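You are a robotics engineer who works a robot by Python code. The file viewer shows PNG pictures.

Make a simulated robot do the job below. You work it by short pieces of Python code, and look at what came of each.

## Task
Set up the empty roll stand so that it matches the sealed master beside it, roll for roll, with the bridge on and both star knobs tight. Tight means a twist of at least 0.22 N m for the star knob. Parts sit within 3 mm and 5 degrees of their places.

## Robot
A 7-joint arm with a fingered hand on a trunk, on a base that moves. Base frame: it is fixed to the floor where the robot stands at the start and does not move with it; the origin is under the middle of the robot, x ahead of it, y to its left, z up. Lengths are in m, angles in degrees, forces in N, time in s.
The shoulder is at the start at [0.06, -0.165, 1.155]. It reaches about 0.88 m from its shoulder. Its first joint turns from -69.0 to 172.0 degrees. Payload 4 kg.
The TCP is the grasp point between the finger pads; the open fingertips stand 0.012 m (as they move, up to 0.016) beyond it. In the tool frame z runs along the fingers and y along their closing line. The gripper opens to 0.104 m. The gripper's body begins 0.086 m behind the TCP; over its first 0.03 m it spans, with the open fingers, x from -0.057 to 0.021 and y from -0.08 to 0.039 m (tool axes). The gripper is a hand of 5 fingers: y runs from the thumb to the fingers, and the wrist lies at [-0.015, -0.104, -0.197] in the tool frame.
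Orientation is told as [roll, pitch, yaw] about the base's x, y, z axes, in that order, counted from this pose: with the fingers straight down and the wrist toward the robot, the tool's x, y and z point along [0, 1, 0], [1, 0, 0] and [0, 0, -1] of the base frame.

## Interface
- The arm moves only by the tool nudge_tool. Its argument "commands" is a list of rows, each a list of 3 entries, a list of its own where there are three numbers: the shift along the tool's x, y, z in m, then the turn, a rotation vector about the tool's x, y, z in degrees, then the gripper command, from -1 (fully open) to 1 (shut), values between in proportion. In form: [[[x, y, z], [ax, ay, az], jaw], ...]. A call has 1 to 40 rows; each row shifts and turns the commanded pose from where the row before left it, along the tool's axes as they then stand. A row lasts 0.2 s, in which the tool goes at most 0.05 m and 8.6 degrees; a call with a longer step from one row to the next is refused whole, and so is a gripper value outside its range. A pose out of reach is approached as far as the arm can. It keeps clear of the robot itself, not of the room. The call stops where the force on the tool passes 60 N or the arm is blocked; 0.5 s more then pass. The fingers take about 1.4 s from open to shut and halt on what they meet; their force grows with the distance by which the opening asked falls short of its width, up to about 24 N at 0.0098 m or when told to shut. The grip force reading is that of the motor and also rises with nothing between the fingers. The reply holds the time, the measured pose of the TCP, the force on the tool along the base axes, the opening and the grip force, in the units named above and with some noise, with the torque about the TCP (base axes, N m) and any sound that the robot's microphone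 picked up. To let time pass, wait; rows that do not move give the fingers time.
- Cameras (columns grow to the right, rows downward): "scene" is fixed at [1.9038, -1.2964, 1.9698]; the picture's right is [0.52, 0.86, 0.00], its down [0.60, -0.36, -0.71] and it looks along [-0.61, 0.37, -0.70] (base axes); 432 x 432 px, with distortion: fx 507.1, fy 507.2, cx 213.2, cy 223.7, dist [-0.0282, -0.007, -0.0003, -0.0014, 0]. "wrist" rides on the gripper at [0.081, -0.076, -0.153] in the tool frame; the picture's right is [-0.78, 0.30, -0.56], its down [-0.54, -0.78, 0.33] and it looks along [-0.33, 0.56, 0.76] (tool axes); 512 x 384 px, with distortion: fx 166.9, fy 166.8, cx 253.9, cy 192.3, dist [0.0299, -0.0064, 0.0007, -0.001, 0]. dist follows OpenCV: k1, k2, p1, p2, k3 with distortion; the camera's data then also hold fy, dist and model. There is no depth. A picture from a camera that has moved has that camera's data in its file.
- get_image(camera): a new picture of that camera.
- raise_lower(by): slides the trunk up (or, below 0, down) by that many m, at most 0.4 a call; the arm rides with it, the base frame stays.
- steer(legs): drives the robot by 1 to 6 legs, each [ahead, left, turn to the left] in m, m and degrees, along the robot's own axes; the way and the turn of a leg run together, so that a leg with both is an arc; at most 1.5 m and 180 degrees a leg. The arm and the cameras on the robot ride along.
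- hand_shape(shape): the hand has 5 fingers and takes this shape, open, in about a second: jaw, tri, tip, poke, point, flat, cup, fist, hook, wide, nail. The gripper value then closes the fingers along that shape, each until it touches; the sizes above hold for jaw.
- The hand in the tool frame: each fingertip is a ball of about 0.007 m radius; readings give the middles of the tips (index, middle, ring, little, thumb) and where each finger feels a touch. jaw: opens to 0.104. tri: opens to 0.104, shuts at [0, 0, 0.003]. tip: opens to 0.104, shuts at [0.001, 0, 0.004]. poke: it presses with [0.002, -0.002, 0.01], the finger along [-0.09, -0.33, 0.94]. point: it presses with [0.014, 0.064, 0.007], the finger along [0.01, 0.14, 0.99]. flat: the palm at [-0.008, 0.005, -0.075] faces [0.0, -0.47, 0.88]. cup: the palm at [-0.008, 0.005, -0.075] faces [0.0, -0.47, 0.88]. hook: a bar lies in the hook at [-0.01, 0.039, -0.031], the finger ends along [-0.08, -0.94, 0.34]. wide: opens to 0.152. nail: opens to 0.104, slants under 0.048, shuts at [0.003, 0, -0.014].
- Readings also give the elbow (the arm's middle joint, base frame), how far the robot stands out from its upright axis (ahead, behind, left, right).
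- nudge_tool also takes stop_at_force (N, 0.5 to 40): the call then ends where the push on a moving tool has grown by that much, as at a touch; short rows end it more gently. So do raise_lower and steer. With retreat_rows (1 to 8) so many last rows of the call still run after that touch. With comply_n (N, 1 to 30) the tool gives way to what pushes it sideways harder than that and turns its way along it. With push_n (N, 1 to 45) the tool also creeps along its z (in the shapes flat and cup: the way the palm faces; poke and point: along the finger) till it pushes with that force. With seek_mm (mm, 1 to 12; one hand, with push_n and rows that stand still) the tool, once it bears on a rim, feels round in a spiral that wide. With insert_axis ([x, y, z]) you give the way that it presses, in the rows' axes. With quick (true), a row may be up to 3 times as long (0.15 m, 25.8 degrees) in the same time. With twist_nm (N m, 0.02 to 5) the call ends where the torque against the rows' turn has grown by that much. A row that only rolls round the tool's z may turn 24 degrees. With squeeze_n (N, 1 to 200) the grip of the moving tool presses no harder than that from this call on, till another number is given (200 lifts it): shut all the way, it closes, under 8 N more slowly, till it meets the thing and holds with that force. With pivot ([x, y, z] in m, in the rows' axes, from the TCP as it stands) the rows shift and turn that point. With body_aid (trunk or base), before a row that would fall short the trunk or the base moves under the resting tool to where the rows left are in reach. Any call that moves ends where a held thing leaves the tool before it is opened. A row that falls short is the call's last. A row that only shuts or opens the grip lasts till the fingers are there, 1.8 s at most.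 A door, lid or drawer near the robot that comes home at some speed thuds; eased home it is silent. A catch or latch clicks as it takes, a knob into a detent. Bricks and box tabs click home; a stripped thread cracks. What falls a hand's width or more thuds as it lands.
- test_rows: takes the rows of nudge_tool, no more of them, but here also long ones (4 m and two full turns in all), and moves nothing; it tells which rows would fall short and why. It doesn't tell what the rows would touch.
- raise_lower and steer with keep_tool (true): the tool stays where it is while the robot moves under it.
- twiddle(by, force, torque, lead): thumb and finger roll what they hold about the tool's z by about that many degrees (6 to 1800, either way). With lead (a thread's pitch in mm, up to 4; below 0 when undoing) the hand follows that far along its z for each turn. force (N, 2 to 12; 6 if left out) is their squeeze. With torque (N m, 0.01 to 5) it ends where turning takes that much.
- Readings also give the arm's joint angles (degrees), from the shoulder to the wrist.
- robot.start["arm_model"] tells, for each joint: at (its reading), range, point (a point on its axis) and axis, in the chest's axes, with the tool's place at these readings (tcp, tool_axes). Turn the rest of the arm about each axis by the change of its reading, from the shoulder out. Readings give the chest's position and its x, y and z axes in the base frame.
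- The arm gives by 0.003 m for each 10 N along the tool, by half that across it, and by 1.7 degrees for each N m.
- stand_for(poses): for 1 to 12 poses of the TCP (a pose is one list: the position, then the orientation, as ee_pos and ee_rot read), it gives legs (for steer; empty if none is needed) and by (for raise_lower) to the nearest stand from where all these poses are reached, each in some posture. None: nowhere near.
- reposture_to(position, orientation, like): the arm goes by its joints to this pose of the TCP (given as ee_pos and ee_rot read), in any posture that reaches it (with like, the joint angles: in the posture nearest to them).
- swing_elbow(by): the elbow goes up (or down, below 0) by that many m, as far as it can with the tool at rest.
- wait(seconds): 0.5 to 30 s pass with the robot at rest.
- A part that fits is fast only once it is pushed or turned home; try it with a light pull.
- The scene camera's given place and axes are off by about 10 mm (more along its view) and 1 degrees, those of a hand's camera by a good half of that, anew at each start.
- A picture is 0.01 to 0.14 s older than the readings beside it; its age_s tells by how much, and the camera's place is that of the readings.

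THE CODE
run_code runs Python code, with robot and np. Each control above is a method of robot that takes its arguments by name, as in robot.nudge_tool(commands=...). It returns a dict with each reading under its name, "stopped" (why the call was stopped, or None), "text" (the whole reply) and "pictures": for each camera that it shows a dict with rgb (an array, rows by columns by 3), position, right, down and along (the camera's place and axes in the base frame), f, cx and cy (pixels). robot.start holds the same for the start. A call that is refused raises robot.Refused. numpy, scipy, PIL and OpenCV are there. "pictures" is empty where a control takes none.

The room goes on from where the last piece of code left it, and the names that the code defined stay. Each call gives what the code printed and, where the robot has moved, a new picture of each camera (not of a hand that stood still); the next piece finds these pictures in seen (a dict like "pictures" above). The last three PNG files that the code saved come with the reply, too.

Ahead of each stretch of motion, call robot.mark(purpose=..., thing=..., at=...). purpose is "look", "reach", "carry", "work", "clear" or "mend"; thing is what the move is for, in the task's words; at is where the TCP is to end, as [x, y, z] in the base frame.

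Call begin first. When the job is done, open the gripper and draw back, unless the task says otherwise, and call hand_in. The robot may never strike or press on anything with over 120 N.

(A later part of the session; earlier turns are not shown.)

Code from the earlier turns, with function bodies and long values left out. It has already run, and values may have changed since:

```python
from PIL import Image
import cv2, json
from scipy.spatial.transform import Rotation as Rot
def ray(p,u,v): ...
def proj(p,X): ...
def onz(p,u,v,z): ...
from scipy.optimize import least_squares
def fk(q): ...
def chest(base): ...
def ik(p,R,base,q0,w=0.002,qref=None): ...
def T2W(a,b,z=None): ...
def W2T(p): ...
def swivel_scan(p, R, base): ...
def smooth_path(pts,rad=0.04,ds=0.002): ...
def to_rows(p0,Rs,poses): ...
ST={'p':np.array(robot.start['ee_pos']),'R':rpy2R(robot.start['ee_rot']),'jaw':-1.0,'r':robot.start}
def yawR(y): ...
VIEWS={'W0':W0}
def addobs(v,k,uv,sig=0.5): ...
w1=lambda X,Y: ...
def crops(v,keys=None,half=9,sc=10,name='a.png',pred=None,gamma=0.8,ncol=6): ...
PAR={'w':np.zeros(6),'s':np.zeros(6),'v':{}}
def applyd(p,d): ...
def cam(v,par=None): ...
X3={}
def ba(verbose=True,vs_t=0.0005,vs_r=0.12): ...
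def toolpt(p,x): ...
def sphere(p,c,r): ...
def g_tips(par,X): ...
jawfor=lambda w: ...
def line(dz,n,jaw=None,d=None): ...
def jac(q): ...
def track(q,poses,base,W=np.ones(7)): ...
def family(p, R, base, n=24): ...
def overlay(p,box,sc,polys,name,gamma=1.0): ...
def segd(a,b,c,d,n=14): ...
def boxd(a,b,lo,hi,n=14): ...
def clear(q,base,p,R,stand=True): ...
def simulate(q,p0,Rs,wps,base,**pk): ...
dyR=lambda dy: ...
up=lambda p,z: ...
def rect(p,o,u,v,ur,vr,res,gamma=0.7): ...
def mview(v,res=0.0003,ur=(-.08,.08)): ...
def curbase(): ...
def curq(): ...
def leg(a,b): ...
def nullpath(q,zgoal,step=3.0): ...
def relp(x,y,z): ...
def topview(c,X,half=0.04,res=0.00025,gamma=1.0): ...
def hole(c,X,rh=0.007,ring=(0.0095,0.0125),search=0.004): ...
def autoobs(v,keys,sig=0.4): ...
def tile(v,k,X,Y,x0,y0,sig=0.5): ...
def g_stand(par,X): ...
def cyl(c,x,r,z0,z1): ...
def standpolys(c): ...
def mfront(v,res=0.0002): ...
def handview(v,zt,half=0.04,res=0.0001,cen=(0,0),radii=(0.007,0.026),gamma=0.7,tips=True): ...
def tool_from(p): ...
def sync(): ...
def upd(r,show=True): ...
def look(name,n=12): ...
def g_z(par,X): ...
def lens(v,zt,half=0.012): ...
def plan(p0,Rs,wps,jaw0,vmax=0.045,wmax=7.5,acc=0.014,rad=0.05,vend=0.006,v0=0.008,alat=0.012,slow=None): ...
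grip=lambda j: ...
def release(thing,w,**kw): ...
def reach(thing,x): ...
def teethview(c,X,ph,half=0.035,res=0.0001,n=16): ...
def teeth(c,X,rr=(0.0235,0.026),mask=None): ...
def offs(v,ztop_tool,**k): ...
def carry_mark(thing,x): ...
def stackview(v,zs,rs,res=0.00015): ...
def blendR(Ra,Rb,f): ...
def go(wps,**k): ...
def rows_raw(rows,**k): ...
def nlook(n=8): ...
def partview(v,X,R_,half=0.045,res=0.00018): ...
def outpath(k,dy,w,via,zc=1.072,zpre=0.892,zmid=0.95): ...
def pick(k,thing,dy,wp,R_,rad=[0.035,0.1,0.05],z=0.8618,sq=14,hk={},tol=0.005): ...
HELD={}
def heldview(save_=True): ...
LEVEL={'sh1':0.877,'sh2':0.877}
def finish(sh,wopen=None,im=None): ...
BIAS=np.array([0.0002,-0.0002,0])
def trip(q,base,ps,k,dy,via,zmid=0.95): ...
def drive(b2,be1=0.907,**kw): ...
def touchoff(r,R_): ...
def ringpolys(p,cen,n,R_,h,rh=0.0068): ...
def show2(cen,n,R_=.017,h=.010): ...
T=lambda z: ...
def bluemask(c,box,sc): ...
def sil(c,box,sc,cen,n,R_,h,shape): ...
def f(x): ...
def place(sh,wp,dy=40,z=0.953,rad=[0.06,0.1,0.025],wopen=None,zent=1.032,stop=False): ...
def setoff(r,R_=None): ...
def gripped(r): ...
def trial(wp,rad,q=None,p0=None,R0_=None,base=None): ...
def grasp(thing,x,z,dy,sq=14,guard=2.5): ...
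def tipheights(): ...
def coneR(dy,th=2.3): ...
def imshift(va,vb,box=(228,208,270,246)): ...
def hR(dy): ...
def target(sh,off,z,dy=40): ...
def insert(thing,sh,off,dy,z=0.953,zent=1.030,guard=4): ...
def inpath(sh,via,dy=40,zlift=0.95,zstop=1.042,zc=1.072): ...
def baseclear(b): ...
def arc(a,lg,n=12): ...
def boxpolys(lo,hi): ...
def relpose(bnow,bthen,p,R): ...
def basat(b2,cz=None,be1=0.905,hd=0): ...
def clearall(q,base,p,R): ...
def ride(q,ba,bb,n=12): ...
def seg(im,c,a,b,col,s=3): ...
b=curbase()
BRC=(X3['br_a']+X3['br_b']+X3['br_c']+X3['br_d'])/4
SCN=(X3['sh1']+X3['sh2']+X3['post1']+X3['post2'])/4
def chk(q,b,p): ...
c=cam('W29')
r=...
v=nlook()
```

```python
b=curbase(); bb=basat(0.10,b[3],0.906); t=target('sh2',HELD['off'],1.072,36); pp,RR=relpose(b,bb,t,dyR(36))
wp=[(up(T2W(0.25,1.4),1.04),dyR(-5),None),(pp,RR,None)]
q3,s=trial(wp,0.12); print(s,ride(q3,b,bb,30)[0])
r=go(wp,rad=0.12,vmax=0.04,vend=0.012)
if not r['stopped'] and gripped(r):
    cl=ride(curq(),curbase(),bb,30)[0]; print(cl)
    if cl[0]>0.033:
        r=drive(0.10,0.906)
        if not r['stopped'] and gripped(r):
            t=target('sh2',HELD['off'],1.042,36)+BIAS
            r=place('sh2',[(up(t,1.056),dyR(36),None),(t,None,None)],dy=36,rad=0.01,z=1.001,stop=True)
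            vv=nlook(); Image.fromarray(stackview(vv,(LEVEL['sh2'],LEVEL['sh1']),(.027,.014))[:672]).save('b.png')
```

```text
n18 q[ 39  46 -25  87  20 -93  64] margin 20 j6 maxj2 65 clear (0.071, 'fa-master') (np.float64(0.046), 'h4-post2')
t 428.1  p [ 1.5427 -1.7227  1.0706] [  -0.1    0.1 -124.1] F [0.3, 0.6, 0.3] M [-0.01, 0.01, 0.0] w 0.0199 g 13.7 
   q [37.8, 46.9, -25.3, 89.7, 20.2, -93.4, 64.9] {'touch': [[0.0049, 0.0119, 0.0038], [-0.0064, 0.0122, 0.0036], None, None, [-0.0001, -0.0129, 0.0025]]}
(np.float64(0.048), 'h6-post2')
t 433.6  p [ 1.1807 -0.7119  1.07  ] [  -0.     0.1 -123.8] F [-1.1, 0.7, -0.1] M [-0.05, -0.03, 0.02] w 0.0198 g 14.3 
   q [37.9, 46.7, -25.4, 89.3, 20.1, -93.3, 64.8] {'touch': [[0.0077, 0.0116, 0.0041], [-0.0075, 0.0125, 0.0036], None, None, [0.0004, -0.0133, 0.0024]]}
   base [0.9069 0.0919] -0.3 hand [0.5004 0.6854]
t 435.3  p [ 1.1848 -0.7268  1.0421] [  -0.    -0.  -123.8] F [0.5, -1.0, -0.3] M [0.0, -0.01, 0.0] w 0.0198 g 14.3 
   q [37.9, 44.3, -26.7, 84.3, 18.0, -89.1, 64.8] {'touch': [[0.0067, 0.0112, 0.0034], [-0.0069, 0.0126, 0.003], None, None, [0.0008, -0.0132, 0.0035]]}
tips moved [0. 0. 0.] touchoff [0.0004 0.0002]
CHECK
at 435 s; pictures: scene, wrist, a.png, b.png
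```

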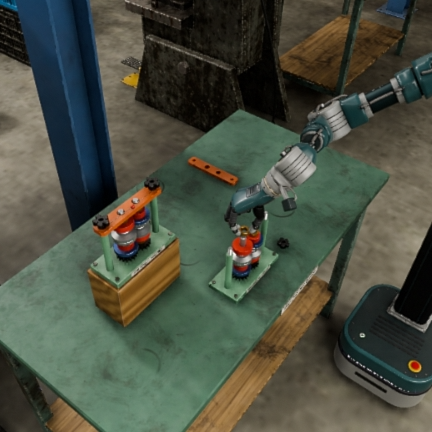

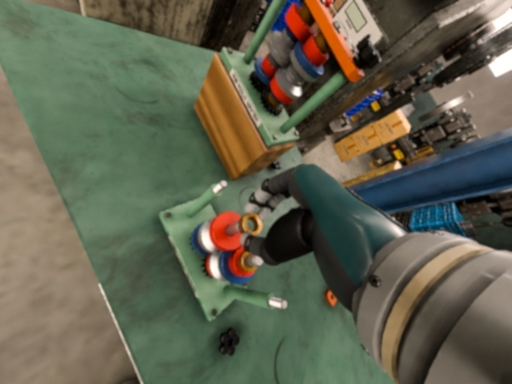

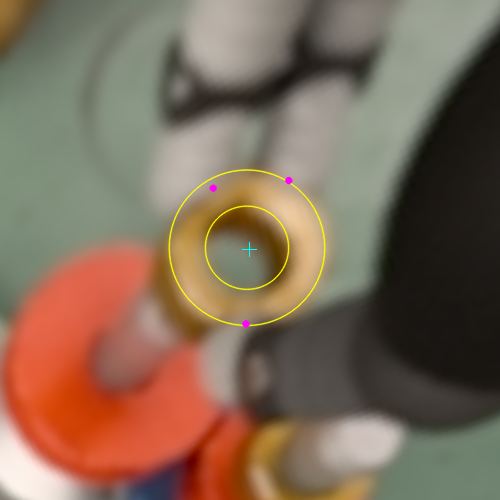

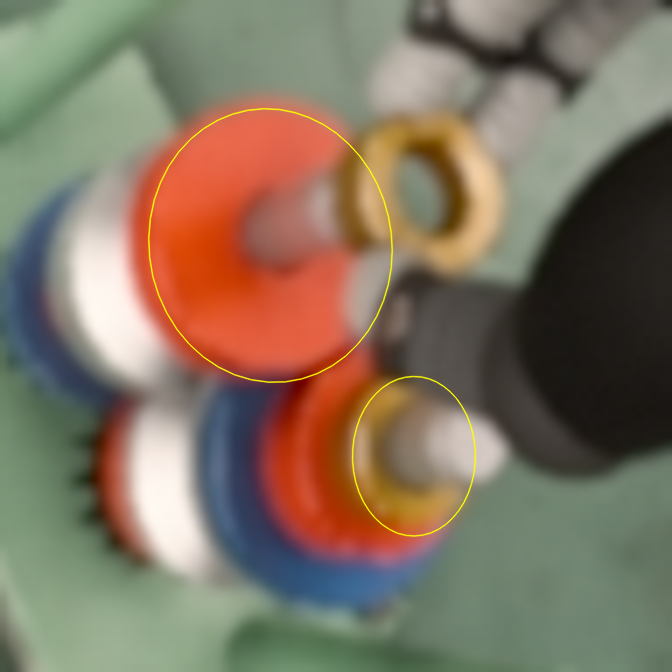

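```python
HELD['off']=np.array([0.0002,0.0002]); r=place('sh2',None,dy=36,z=1.001,wopen=0.040,zent=1.034)
```

```text
tips moved [0. 0. 0.] touchoff [0.0004 0.0002]
t 437.3  p [ 1.1872 -0.7274  1.0008] [   0.2   -0.1 -123.4] F [-0.1, -3.7, 1.0] M [-0.03, 0.0, 0.01] w 0.0192 g 14.0 
   q [35.0, 42.7, -27.3, 81.3, 15.9, -83.7, 66.1] {'touch': [[0.0066, 0.0129, 0.0039], [-0.007, 0.0128, 0.0038], None, None, [0.0, -0.0128, 0.0032]]}
   miss [ 0.8 -0.3 -0.2]
t 438.9  p [ 1.1866 -0.7271  0.9992] [   0.1    0.  -123.4] F [-0.9, -0.3, 0.2] M [0.03, 0.01, -0.03] w 0.0416 g 0.0 
   q [35.0, 42.7, -27.3, 81.1, 16.0, -83.7, 66.0] {'mean force': [-0.11, -1.26, 0.61]}
{'sh1': 0.9985, 'sh2': np.float64(0.9984034106936658), 'sh1r': 0.014, 'sh2r': 0.014}
at 439 s; pictures: scene, wrist, a.png, b.png
```

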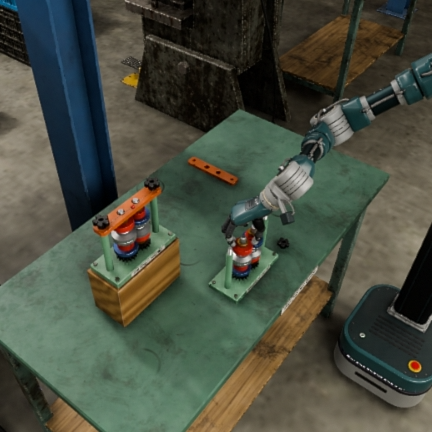

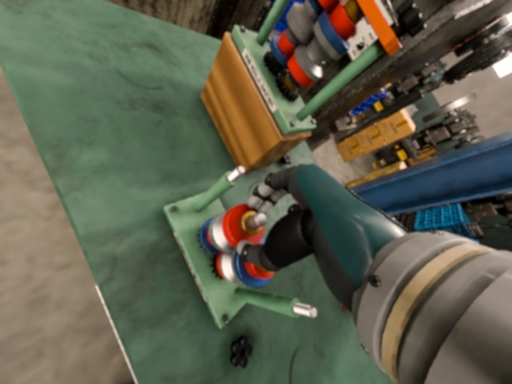

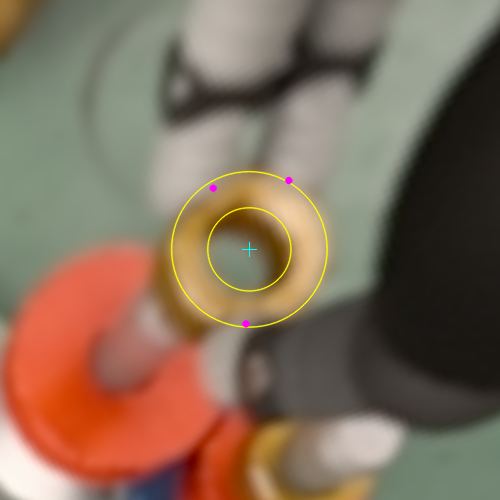

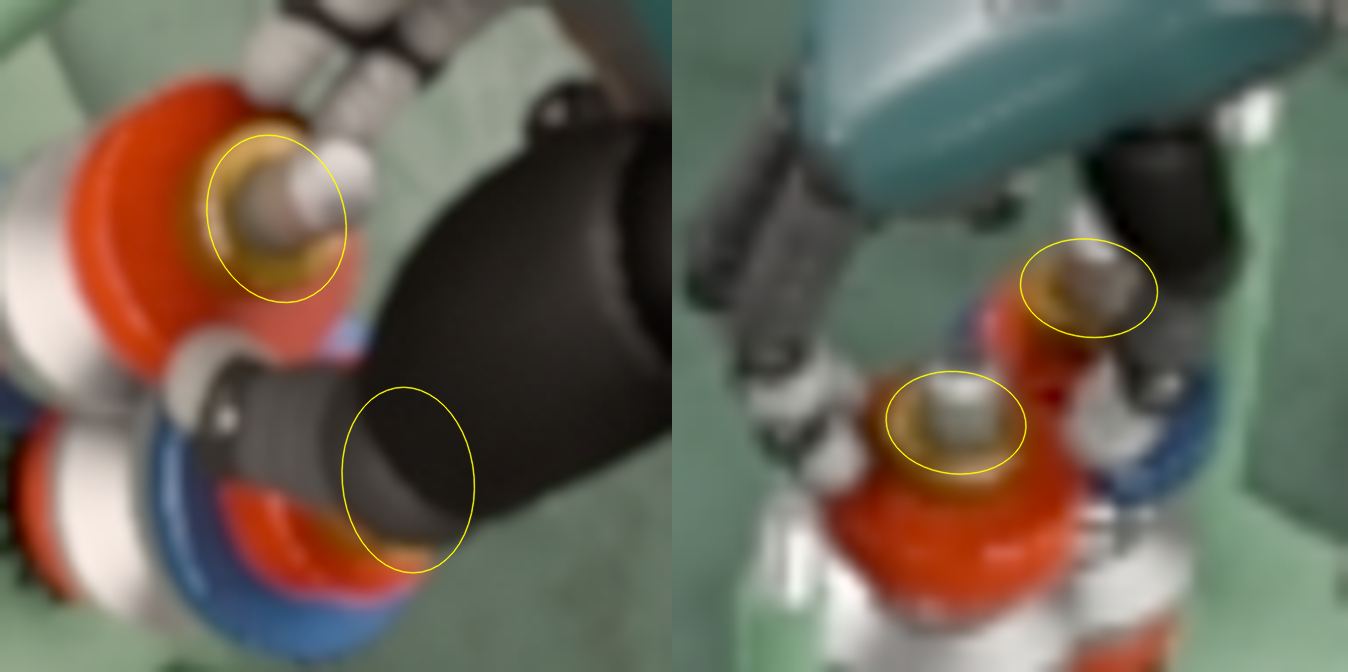

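```python
ims=[]
for k,box in (('W93',(370,0,512,142)),(list(k for k in VIEWS if k[0]=='W')[-1],(260,0,420,160))):
    ims.append(np.array(Image.fromarray(cam(k)['rgb']).crop(box).resize((760,760),Image.LANCZOS)))
Image.fromarray(np.hstack(ims)).save('a.png')
```

```text
at 439 s; pictures: a.png
```

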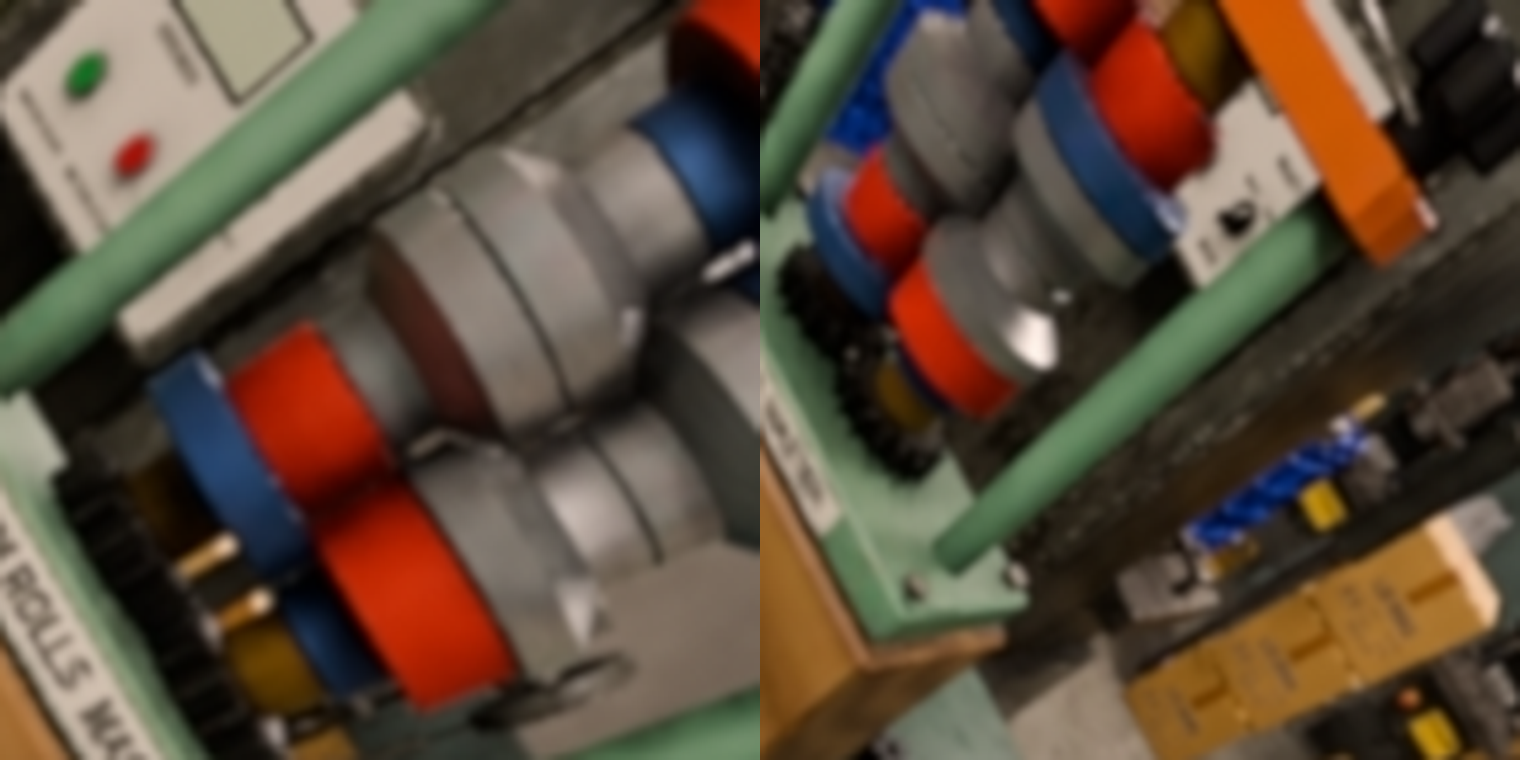

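```python
E1=np.r_[T2W(1,0)[:2]-T2W(0,0)[:2],0]; E2=np.r_[T2W(0,1)[:2]-T2W(0,0)[:2],0]
cands=[]
for k,vv in VIEWS.items():
    if k[0]=='W':
        c=cam(k); d=BRC-c['position']
        if d@c['along']>0.05:
            u=np.ravel(proj(c,BRC)); 
            if 20<u[0]<490 and 20<u[1]<360: cands.append((round(np.linalg.norm(d),3),k,np.round(u)))
print(sorted(cands)[:10])
ims=[]
for d,k,u in sorted(cands)[:4]:
    im=rect(cam(k),BRC,E1,-E2,(-.125,.125),(-.035,.035),0.0002); cv2.putText(im,k,(5,20),0,.6,(255,255,255))
    for kk in('br_a','br_b','br_c','br_d'):
        e=X3[kk]-BRC; cv2.drawMarker(im,(int((e@E1+.125)/.0002),int((.035+e@E2)/.0002)),(0,255,255),cv2.MARKER_CROSS,12,1)
    ims.append(im)
Image.fromarray(np.vstack(ims)).save('a.png')
```

```text
[(np.float64(0.228), 'W15', array([54., 74.])), (np.float64(0.24), 'W5', array([285., 207.])), (np.float64(0.241), 'W4', array([285., 208.])), (np.float64(0.253), 'W14', array([ 66., 101.])), (np.float64(0.267), 'W3', array([268., 204.])), (np.float64(0.286), 'W70', array([152., 157.])), (np.float64(0.293), 'W2', array([286., 171.])), (np.float64(0.333), 'W104', array([339., 236.])), (np.float64(0.347), 'W103', array([322., 238.])), (np.float64(0.353), 'W88', array([224.,  57.]))]
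at 439 s; pictures: a.png
```

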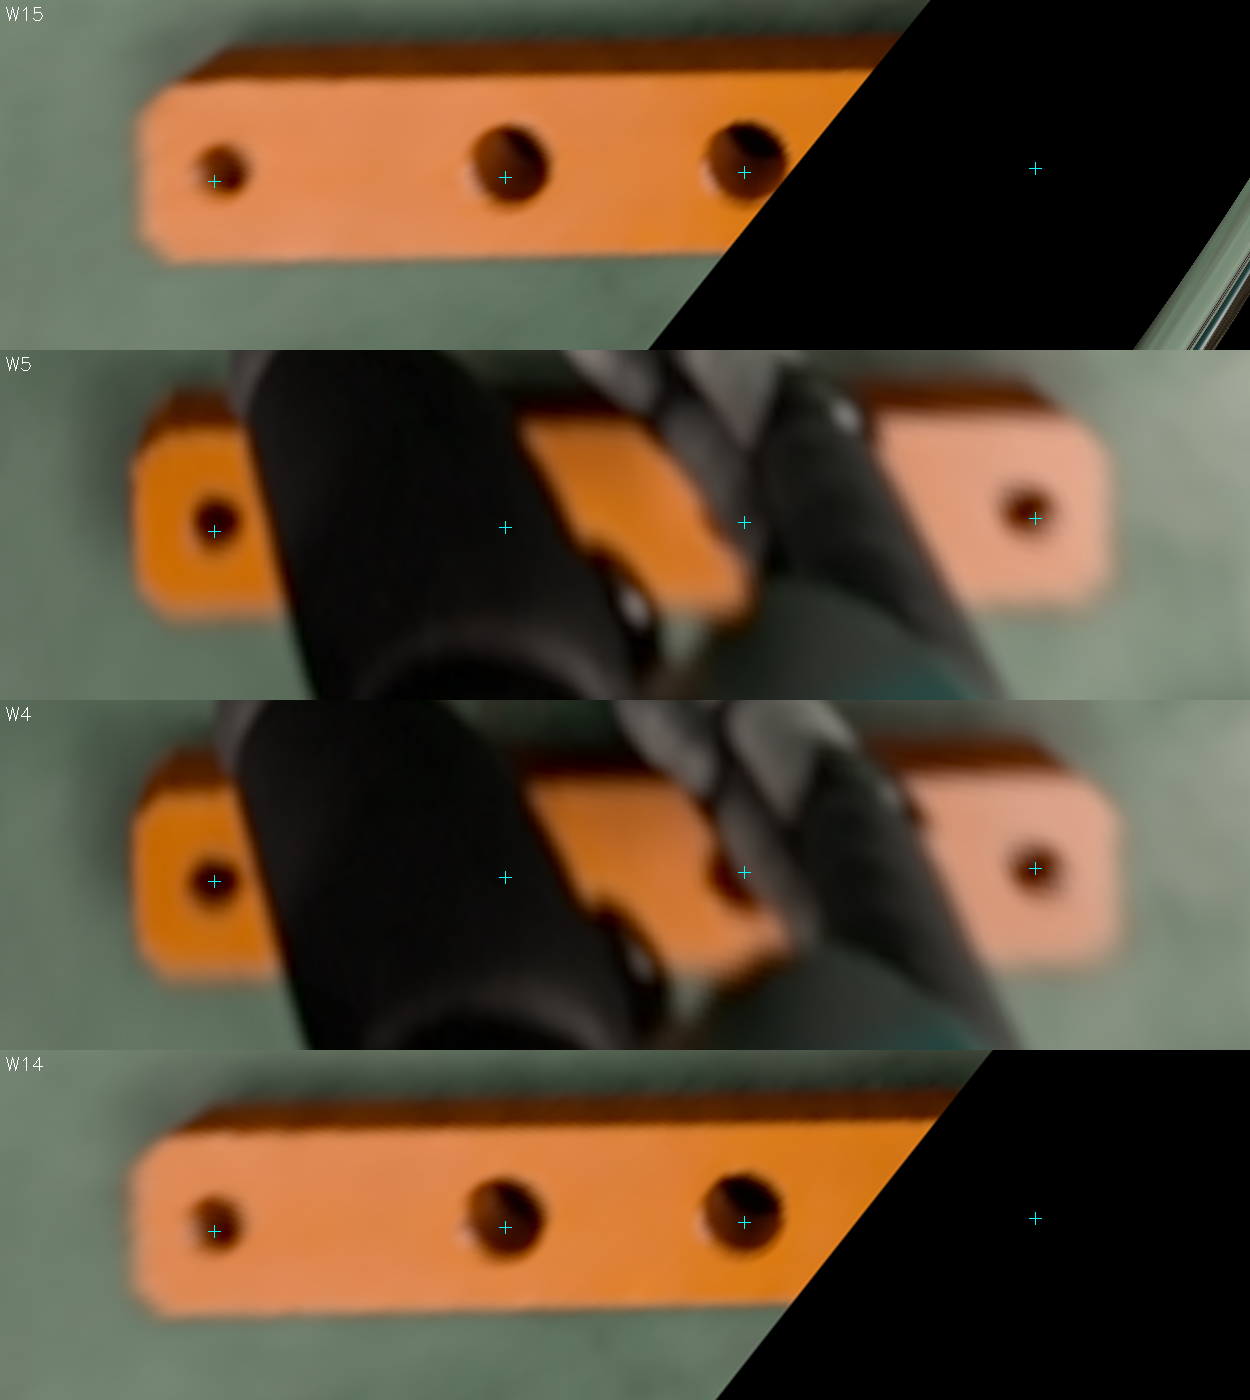

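```python
print(W2T(T2W(0,0)+dyR(90)[:2,1]) if len(T2W(0,0))==2 else W2T(T2W(0,0)+dyR(90)[:,1]))
wp=[(up(ST['p'],1.062),ST['R'],None),(up(T2W(0.33,0.54),1.062),dyR(62),None),(up(BRC,0.975),dyR(90.9),jawfor(0.058))]
print(trial(wp,[0.03,0.1])[1]); go(wp,rad=[0.03,0.1],test=True)
reach('bridge',up(BRC,0.862))
r=go(wp,rad=[0.03,0.1],vend=0.01)
if not r['stopped'] and np.linalg.norm(ST['p']-wp[-1][0])<0.01:
    r=upd(robot.raise_lower(by=float(0.892-ST['p'][2]))); print(curbase())
    v=nlook(); c=cam(v); im=rect(c,BRC,E1,-E2,(-.125,.125),(-.045,.045),0.0002)
    for kk in('br_a','br_b','br_c','br_d'):
        e=X3[kk]-BRC; cv2.drawMarker(im,(int((e@E1+.125)/.0002),int((.045+e@E2)/.0002)),(0,255,255),cv2.MARKER_CROSS,12,1)
    Image.fromarray(im).save('a.png'); print(v)
```

```text
[0. 1.]
n16 q[ -6  67  27  31  97 -67 -75] margin 25 j6 maxj2 76 clear (0.037, 'h4-sh1')
16 every row is in reach | q [ -6.  67.  27.  31.  97. -67. -75.] margin 25 j6 clear (np.float64(0.023), 'h6-post2') row 0 [ 1.1866 -0.7271  1.0138] end (np.float64(0.351), 'h5-post1')
t 443.7  p [ 0.7536 -0.5483  0.9773] [  0.    0.2 -68.8] F [-0.2, -0.8, -1.1] M [0.0, 0.0, -0.02] w 0.056 g 0.0 
   q [-11.1, 66.7, 30.1, 35.5, 97.7, -66.2, -72.1] {}
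t 445.4  p [ 0.7536 -0.5473  0.8913] [  0.1   0.1 -68.8] F [-0.1, -0.3, 0.2] M [0.02, -0.01, -0.02] w 0.056 g 0.0 
   q [-11.9, 67.4, 29.1, 35.5, 99.4, -65.8, -71.9] {}
(1.3536, -0.0137, np.float64(-69.86710349127625), 1.2749)
W122
at 445 s; pictures: scene, wrist, a.png
```

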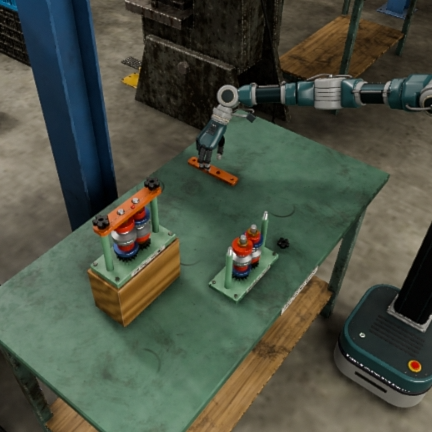

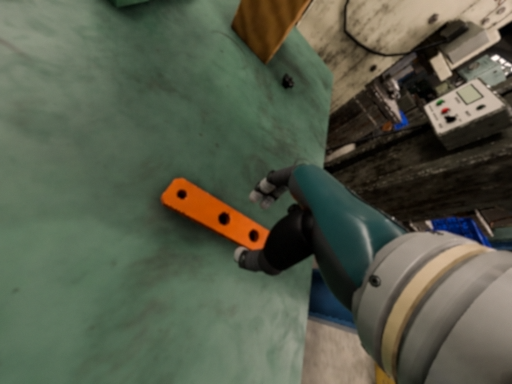

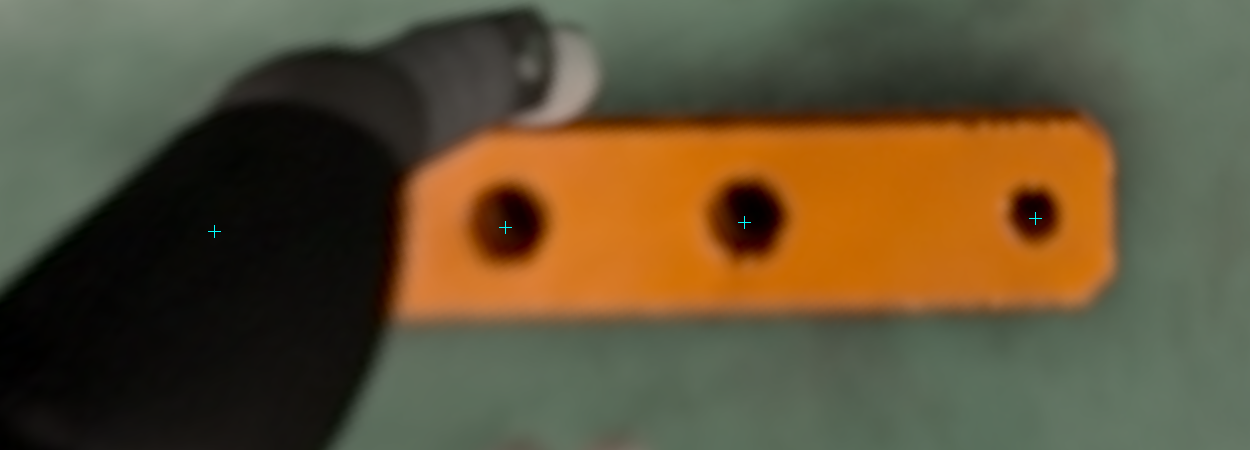

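```python
g=BRC-0.0008*E2+0.0002*E1
r=grasp('bridge',g,0.8610,90.9,sq=20)
if r and r['grasp_force']<16: r=rows_raw(grip(1.0)*2,squeeze_n=20)
def bridgeview(v,zt,res=0.0002,xr=(-.125,.125),yr=(-.04,.04),pitch=0):
    p=VIEWS[v]; c=applyd(p,PAR['w']); R=p['R']
    im=rect(c,toolpt(p,(0,0,zt)),R[:,0],-R[:,1],xr,yr,res,0.7)
    for xx in(-.082,-.024,.024,.082): cv2.drawMarker(im,(int((xx-xr[0])/res),int(yr[1]/res)),(0,255,255),cv2.MARKER_CROSS,12,1)
    return im
v=nlook(); Image.fromarray(bridgeview(v,ST['p'][2]-0.8618)).save('a.png'); print(v,r['fingertips'])
```

```text
t 447.4 stopped in row 4: the force on the tool changed by as much as was asked; the commanded pose now lies on the row's line, as far along as the tool got p [ 0.7551 -0.5476  0.8617] [ -0.1  -0.1 -68.9] F [0.2, 0.0, 0.5] M [-0.03, -0.03, 0.01] w 0.0564 g 0.0 
   q [-4.2, 65.4, 24.4, 29.6, 97.9, -64.8, -76.9] {}
t 449.0  p [ 0.7553 -0.5481  0.8616] [ -0.1  -0.1 -68.9] F [-0.2, -1.1, -0.8] M [-0.02, 0.03, 0.0] w 0.0335 g 20.5 
   q [-4.2, 65.4, 24.4, 29.6, 97.9, -64.8, -76.9] {'mean force': [0.17, -0.28, -0.02], 'touch': [[0.0092, 0.019, 0.0039], [-0.0096, 0.0176, 0.0045], None, None, [0.0004, -0.018, 0.0033]]}
W123 [[0.0089, 0.0222, 0.0042], [-0.0092, 0.0221, 0.0043], [-0.0257, -0.0062, -0.0572], [-0.0372, -0.008, -0.0628], [-0.0004, -0.024, 0.003]]
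at 449 s; pictures: scene, wrist, a.png
```

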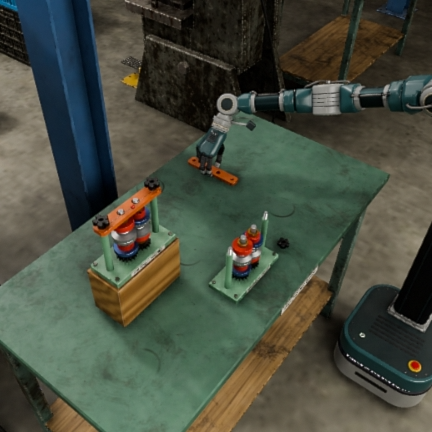

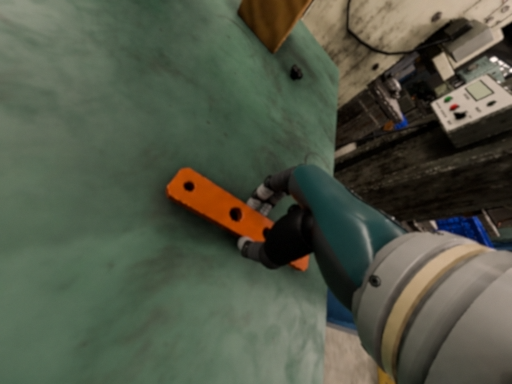

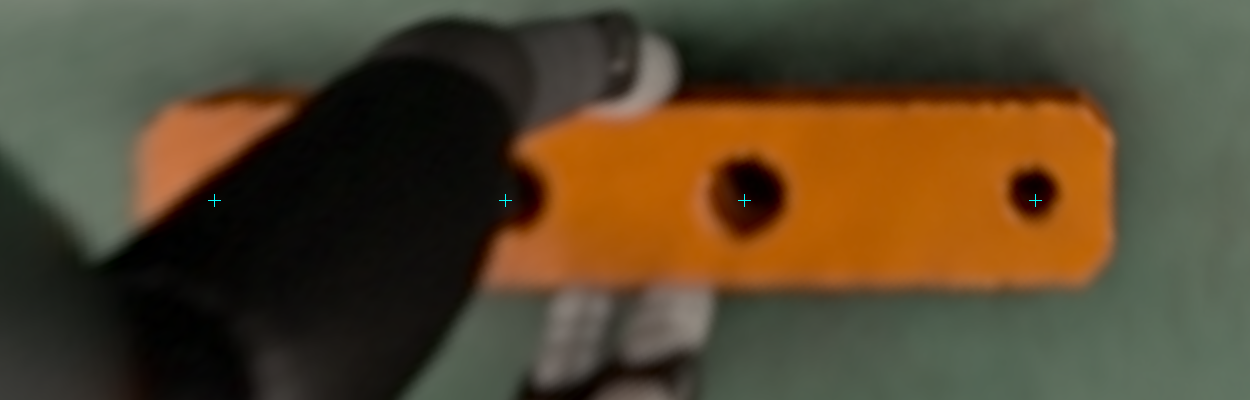

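```python
HELD.update(k='bridge',thing='bridge',zt=ST['p'][2]-0.8618,off=np.array([0,-0.001]))
carry_mark('bridge',up(SCN,1.014))
r=upd(robot.raise_lower(by=0.128)); print(curbase(),r['fingertips'])
v=nlook(); Image.fromarray(bridgeview(v,HELD['zt'])).save('a.png'); print(v)
t=up(SCN,1.056)
wp=[(up(T2W(0.29,0.50),1.058),dyR(55),None),(t,dyR(0.6),None)]
print(trial(wp+[(up(t,1.014),None,None)],[0.1,0.01])[1]); go(wp+[(up(t,1.014),None,None)],rad=[0.1,0.01],test=True)
```

```text
t 451.0  p [ 0.754  -0.5491  0.9873] [ -0.1   0.  -68.8] F [-0.8, -0.5, -5.5] M [0.02, 0.03, 0.03] w 0.0278 g 20.5 
   q [-4.7, 65.2, 25.2, 30.1, 97.3, -64.9, -76.6] {'touch': [[0.0088, 0.0174, 0.004], [-0.009, 0.0171, 0.0034], None, None, [-0.0008, -0.0187, 0.0022]]}
(1.3527, -0.0157, np.float64(-69.86172421255641), 1.4018) [[0.0089, 0.0208, 0.004], [-0.0082, 0.0207, 0.0033], [-0.025, -0.0032, -0.0663], [-0.0364, -0.0061, -0.0701], [-0.0004, -0.024, 0.003]]
W124
n17 q[  38   32  -25   70    3 -101   92] margin 9 j6 maxj2 67 clear (0.03, 'h4-post1')
17 every row is in reach | q [  38.   32.  -25.   70.    3. -101.   92.] margin 9 j6 clear (np.float64(0.029), 'h7-sh1') row 16 [ 1.1777 -0.705   1.014 ] end (np.float64(0.029), 'h7-sh1')
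at 451 s; pictures: scene, wrist, a.png
```

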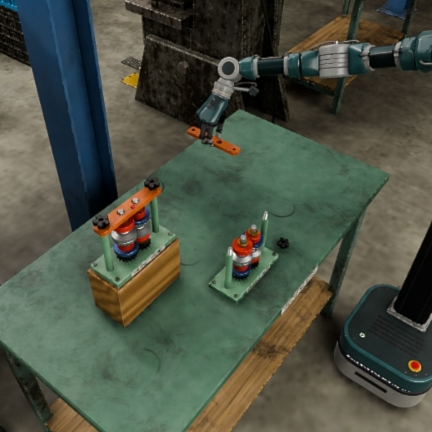

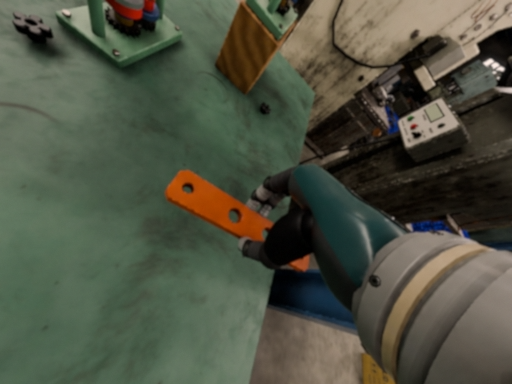

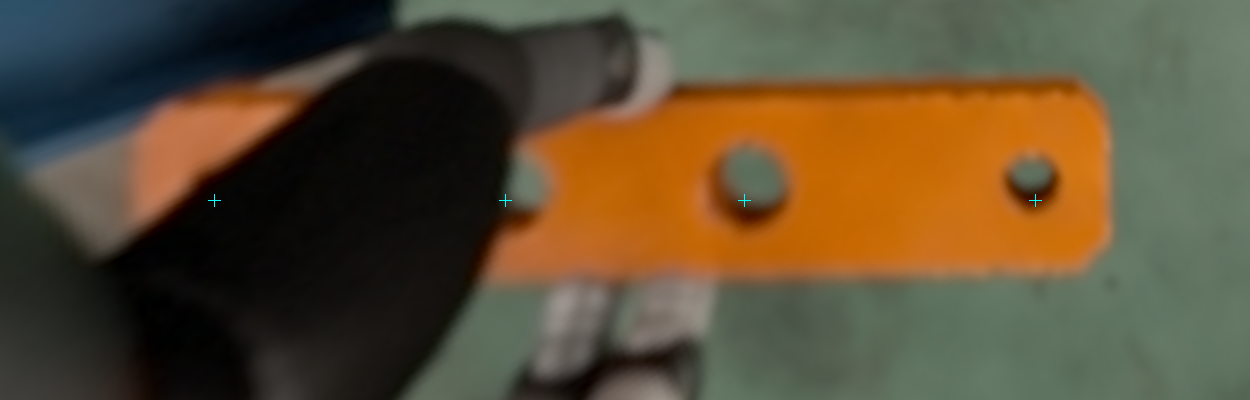

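```python
from scipy.ndimage import gaussian_filter
def toolrays(v,box,ss=3):
    p=VIEWS[v]; c=applyd(p,PAR['w']); R=p['R']; o=R.T@(c['position']-toolpt(p,(0,0,0)))
    us=box[0]+(np.arange((box[2]-box[0])*ss)+0.5)/ss-0.5; vs=box[1]+(np.arange((box[3]-box[1])*ss)+0.5)/ss-0.5
    U,V=np.meshgrid(us,vs)
    K=np.array([[c['f'],0,c['cx']],[0,c.get('fy',c['f']),c['cy']],[0,0,1]]); n=cv2.undistortPoints(np.stack([U.ravel(),V.ravel()],1)[:,None].astype(np.float64),K,np.array(c['dist'],float))[:,0]
    D=n[:,:1]*c['right']+n[:,1:]*c['down']+c['along']
    return o,(D@R).reshape(U.shape+(3,))
BOX=(160,160,320,280)
o,D=toolrays('W123',BOX); c=applyd(VIEWS['W123'],PAR['w']); print(o,D[0,0]/np.linalg.norm(D[0,0]),VIEWS['W123']['R'].T@ray(c,160-1/3,160-1/3)/np.linalg.norm(ray(c,160-1/3,160-1/3)))
ims=[cv2.resize(np.clip(VIEWS[k]['f32'],0,255).astype(np.uint8)[BOX[1]:BOX[3],BOX[0]:BOX[2]],None,fx=5,fy=5,interpolation=cv2.INTER_CUBIC) for k in('W123','W124')]
Image.fromarray(np.hstack(ims)).save('a.png')
```

```text
[ 0.0837 -0.0806 -0.1613] [0.174  0.4674 0.8667] [0.174  0.4674 0.8667]
at 451 s; pictures: a.png
```

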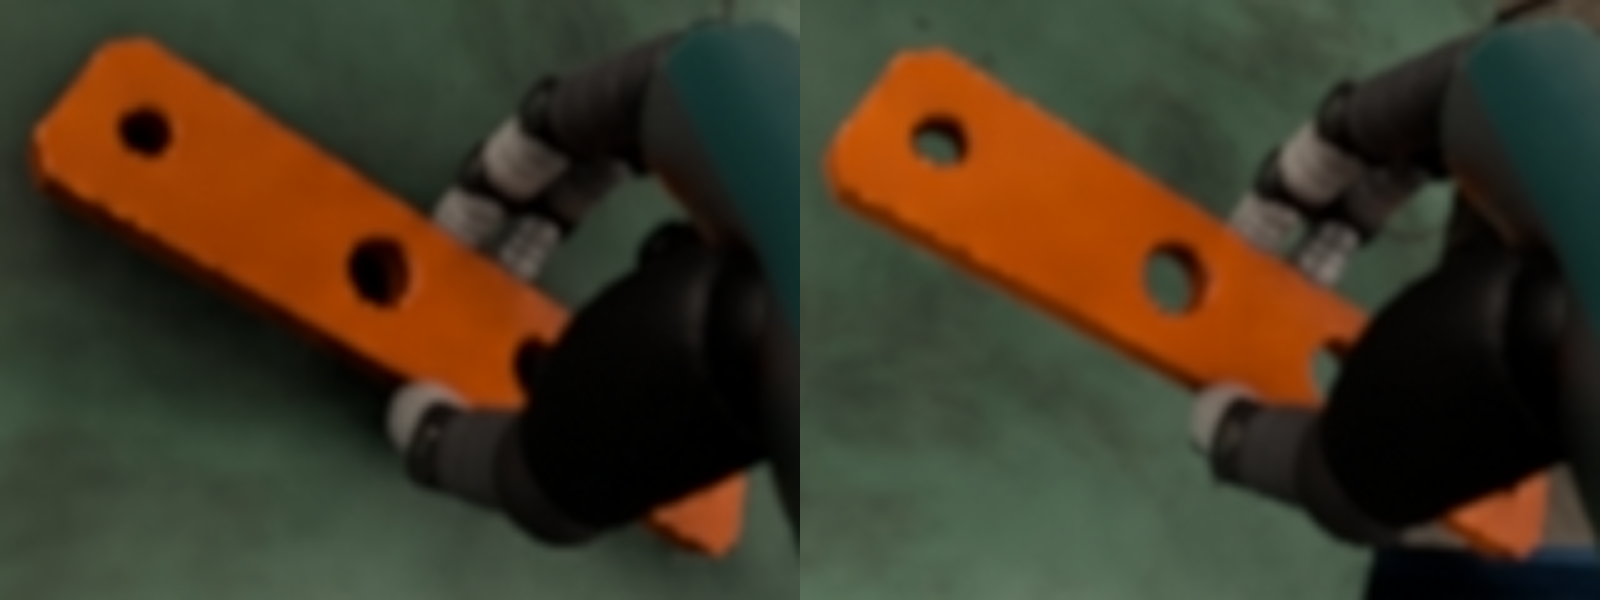

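```python
from scipy.ndimage import binary_dilation
def bsd(x,y,G):
    hl,hw,ch,r1,r2=G; ax,ay=np.abs(x),np.abs(y)
    d=np.maximum(np.maximum(ax-hl,ay-hw),(ax-hl+ay-hw+ch)/np.sqrt(2))
    return np.maximum(d,np.maximum(r1-np.hypot(ax-.082,y),r2-np.hypot(ax-.024,y)))
def brender(o,D,pose,G,ss=3):
    R=Rot.from_rotvec(np.radians(pose[3:])).as_matrix(); ob=R.T@(o-pose[:3]*1e-3); Db=D@R; sd=[]
    for z in np.linspace(0,0.012,5):
        t=(z-ob[2])/Db[...,2]; sd.append(bsd(ob[0]+t*Db[...,0],ob[1]+t*Db[...,1],G))
    f=lambda d:np.clip(0.5-d/0.0005,0,1); top=f(sd[0]); al=f(np.min(sd,0))
    dn=lambda a:a.reshape(a.shape[0]//ss,ss,a.shape[1]//ss,ss).mean((1,3))
    return dn(top),dn(al-top)
def handmask():
    m=np.zeros((120,160),np.uint8)
    cv2.fillPoly(m,[(np.array([(375,400),(400,368),(470,385),(505,395),(505,330),(580,300),(640,215),(800,215),(800,430),(745,488),(640,530),(400,560)])/5).astype(np.int32)],1); return m==0
def bfit(v,pose,G,free_geom=False,show=None):
    o,D=toolrays(v,BOX); I=(np.clip(VIEWS[v]['f32'][BOX[1]:BOX[3],BOX[0]:BOX[2]],0,255)/255)**1.0; Y=I[...,0]-1.15*I[...,1]
    top,side=brender(o,D,pose,G); M=binary_dilation((top+side)>0.3,iterations=5)&handmask()
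    yy,xx=np.mgrid[:120,:160]; s=(xx-80)/80.
    def model(par):
        ps,g=(np.r_[par[0],par[1],pose[2:5],par[2]],par[3:8]*1e-3) if free_geom else (par[:6],G)
        top,side=brender(o,D,ps,g); top=gaussian_filter(top,par[-1]); side=gaussian_filter(side,par[-1])
        A=np.stack([top,top*s,top*s*s,top*s**3,side,side*s,np.ones_like(s),s],-1); co=np.linalg.lstsq(A[M],Y[M],rcond=None)[0]; return A@co,ps,g
    x0=np.r_[pose[0],pose[1],pose[5],np.array(G)*1e3,0.9] if free_geom else np.r_[pose,0.9]
    res=least_squares(lambda par:(model(par)[0]-Y)[M],x0,diff_step=None,x_scale=1,loss='soft_l1',f_scale=0.03,jac=lambda par:np.stack([((model(par+np.eye(len(par))[i]*0.05)[0]-model(par-np.eye(len(par))[i]*0.05)[0])/0.1)[M] for i in range(len(par))],1),max_nfev=20)
    F,ps,g=model(res.x); sig=np.std(res.fun); cov=np.sqrt(np.diag(np.linalg.inv(res.jac.T@res.jac)))*sig*3
    print(v,'pose',np.round(ps,2),'geom',np.round(np.array(g)*1e3,2),'blur',round(res.x[-1],2),'rms',round(sig,4),'sd',np.round(cov,2))
    if show is not None: show.append(np.hstack([np.clip(Y*400+60,0,255),np.clip((F-Y)*M*1200+128,0,255)]).astype(np.uint8))
    return ps,g
sh=[]; G0=np.array([.098,.018,.005,.0047,.0075])
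P123,GB=bfit('W123',np.array([0,-1,-0.2,0,0,0.]),G0,True,sh)
P123b,_=bfit('W123',P123,GB,False,sh); P124,_=bfit('W124',P123+[0,-1.5,0,0,0,-0.5],GB,False,sh)
Image.fromarray(np.vstack(sh)).resize((1280,1440),Image.NEAREST).save('a.png')
```

```text
W123 pose [ 0.07 -0.99 -0.2   0.    0.   -0.15] geom [97.29 18.22  5.88  5.08  7.34] blur 1.53 rms 0.0165 sd [0.08 0.07 0.06 0.09 0.06 0.18 0.1  0.1  0.04]
W123 pose [ 0.04 -0.83  0.13  0.26 -0.   -0.12] geom [97.29 18.22  5.88  5.08  7.34] blur 1.5 rms 0.0162 sd [0.05 0.1  0.21 0.3  0.16 0.1  0.04]
W124 pose [-0.05 -2.38  1.34 -4.44 -1.55 -0.06] geom [97.29 18.22  5.88  5.08  7.34] blur 1.49 rms 0.0213 sd [0.06 0.13 0.25 0.46 0.2  0.12 0.05]
at 451 s; pictures: a.png
```

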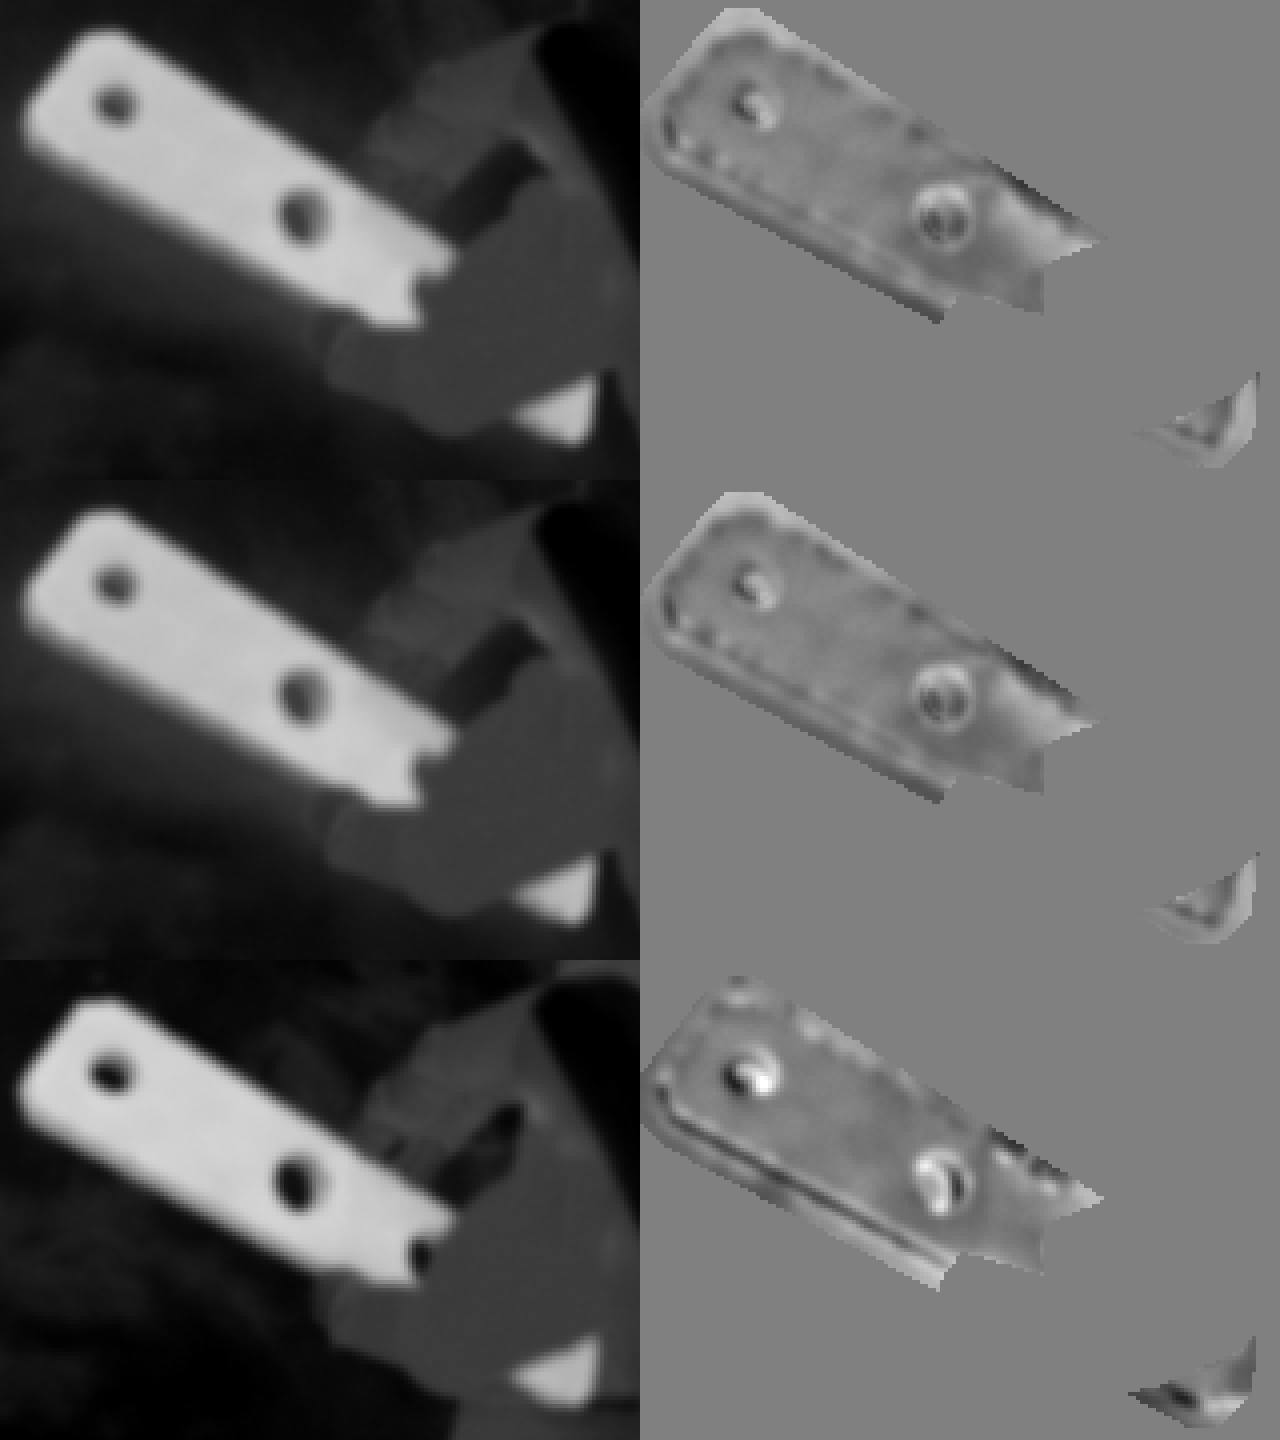

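```python
CS=[0.002,0.004]
def brender(o,D,pose,G,ss=3):
    R=Rot.from_rotvec(np.radians(pose[3:])).as_matrix(); ob=R.T@(o-pose[:3]*1e-3); Db=D@R; sd=[]
    for z in np.linspace(0,0.012,7):
        t=(z-ob[2])/Db[...,2]; e=CS[0]*max(0,z-(0.012-CS[1]))/CS[1]; sd.append(bsd(ob[0]+t*Db[...,0],ob[1]+t*Db[...,1],np.array(G)+[0,0,0,e,e]))
    f=lambda d:np.clip(0.5-d/0.0005,0,1); top=f(sd[0]); al=f(np.min(sd,0))
    dn=lambda a:a.reshape(a.shape[0]//ss,ss,a.shape[1]//ss,ss).mean((1,3))
    return dn(top),dn(al-top)
sh=[]
for cs in ([0.001,0.002],[0.002,0.004],[0.003,0.004],[0.003,0.008]):
    CS[:]=cs; print(cs); P124,_=bfit('W124',np.array([0,-2,0.5,-1,-0.5,-0.3]),GB,False,sh)
Image.fromarray(np.vstack(sh)).resize((960,1440),Image.NEAREST).save('a.png')
```

```text
[0.001, 0.002]
W124 pose [-0.04 -2.25  1.39 -3.86 -1.57 -0.03] geom [97.29 18.22  5.88  5.08  7.34] blur 1.48 rms 0.0203 sd [0.06 0.12 0.23 0.42 0.19 0.11 0.04]
[0.002, 0.004]
W124 pose [-0.02 -2.05  1.55 -3.35 -1.68  0.02] geom [97.29 18.22  5.88  5.08  7.34] blur 1.48 rms 0.0195 sd [0.06 0.12 0.21 0.4  0.18 0.11 0.04]
[0.003, 0.004]
W124 pose [-0.02 -2.04  1.56 -3.32 -1.69  0.02] geom [97.29 18.22  5.88  5.08  7.34] blur 1.47 rms 0.0195 sd [0.06 0.12 0.21 0.4  0.18 0.11 0.04]
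[0.003, 0.008]
W124 pose [ 0.01 -1.79  1.81 -2.74 -1.84  0.08] geom [97.29 18.22  5.88  5.08  7.34] blur 1.5 rms 0.0194 sd [0.05 0.12 0.2  0.39 0.17 0.1  0.04]
at 451 s; pictures: a.png
```

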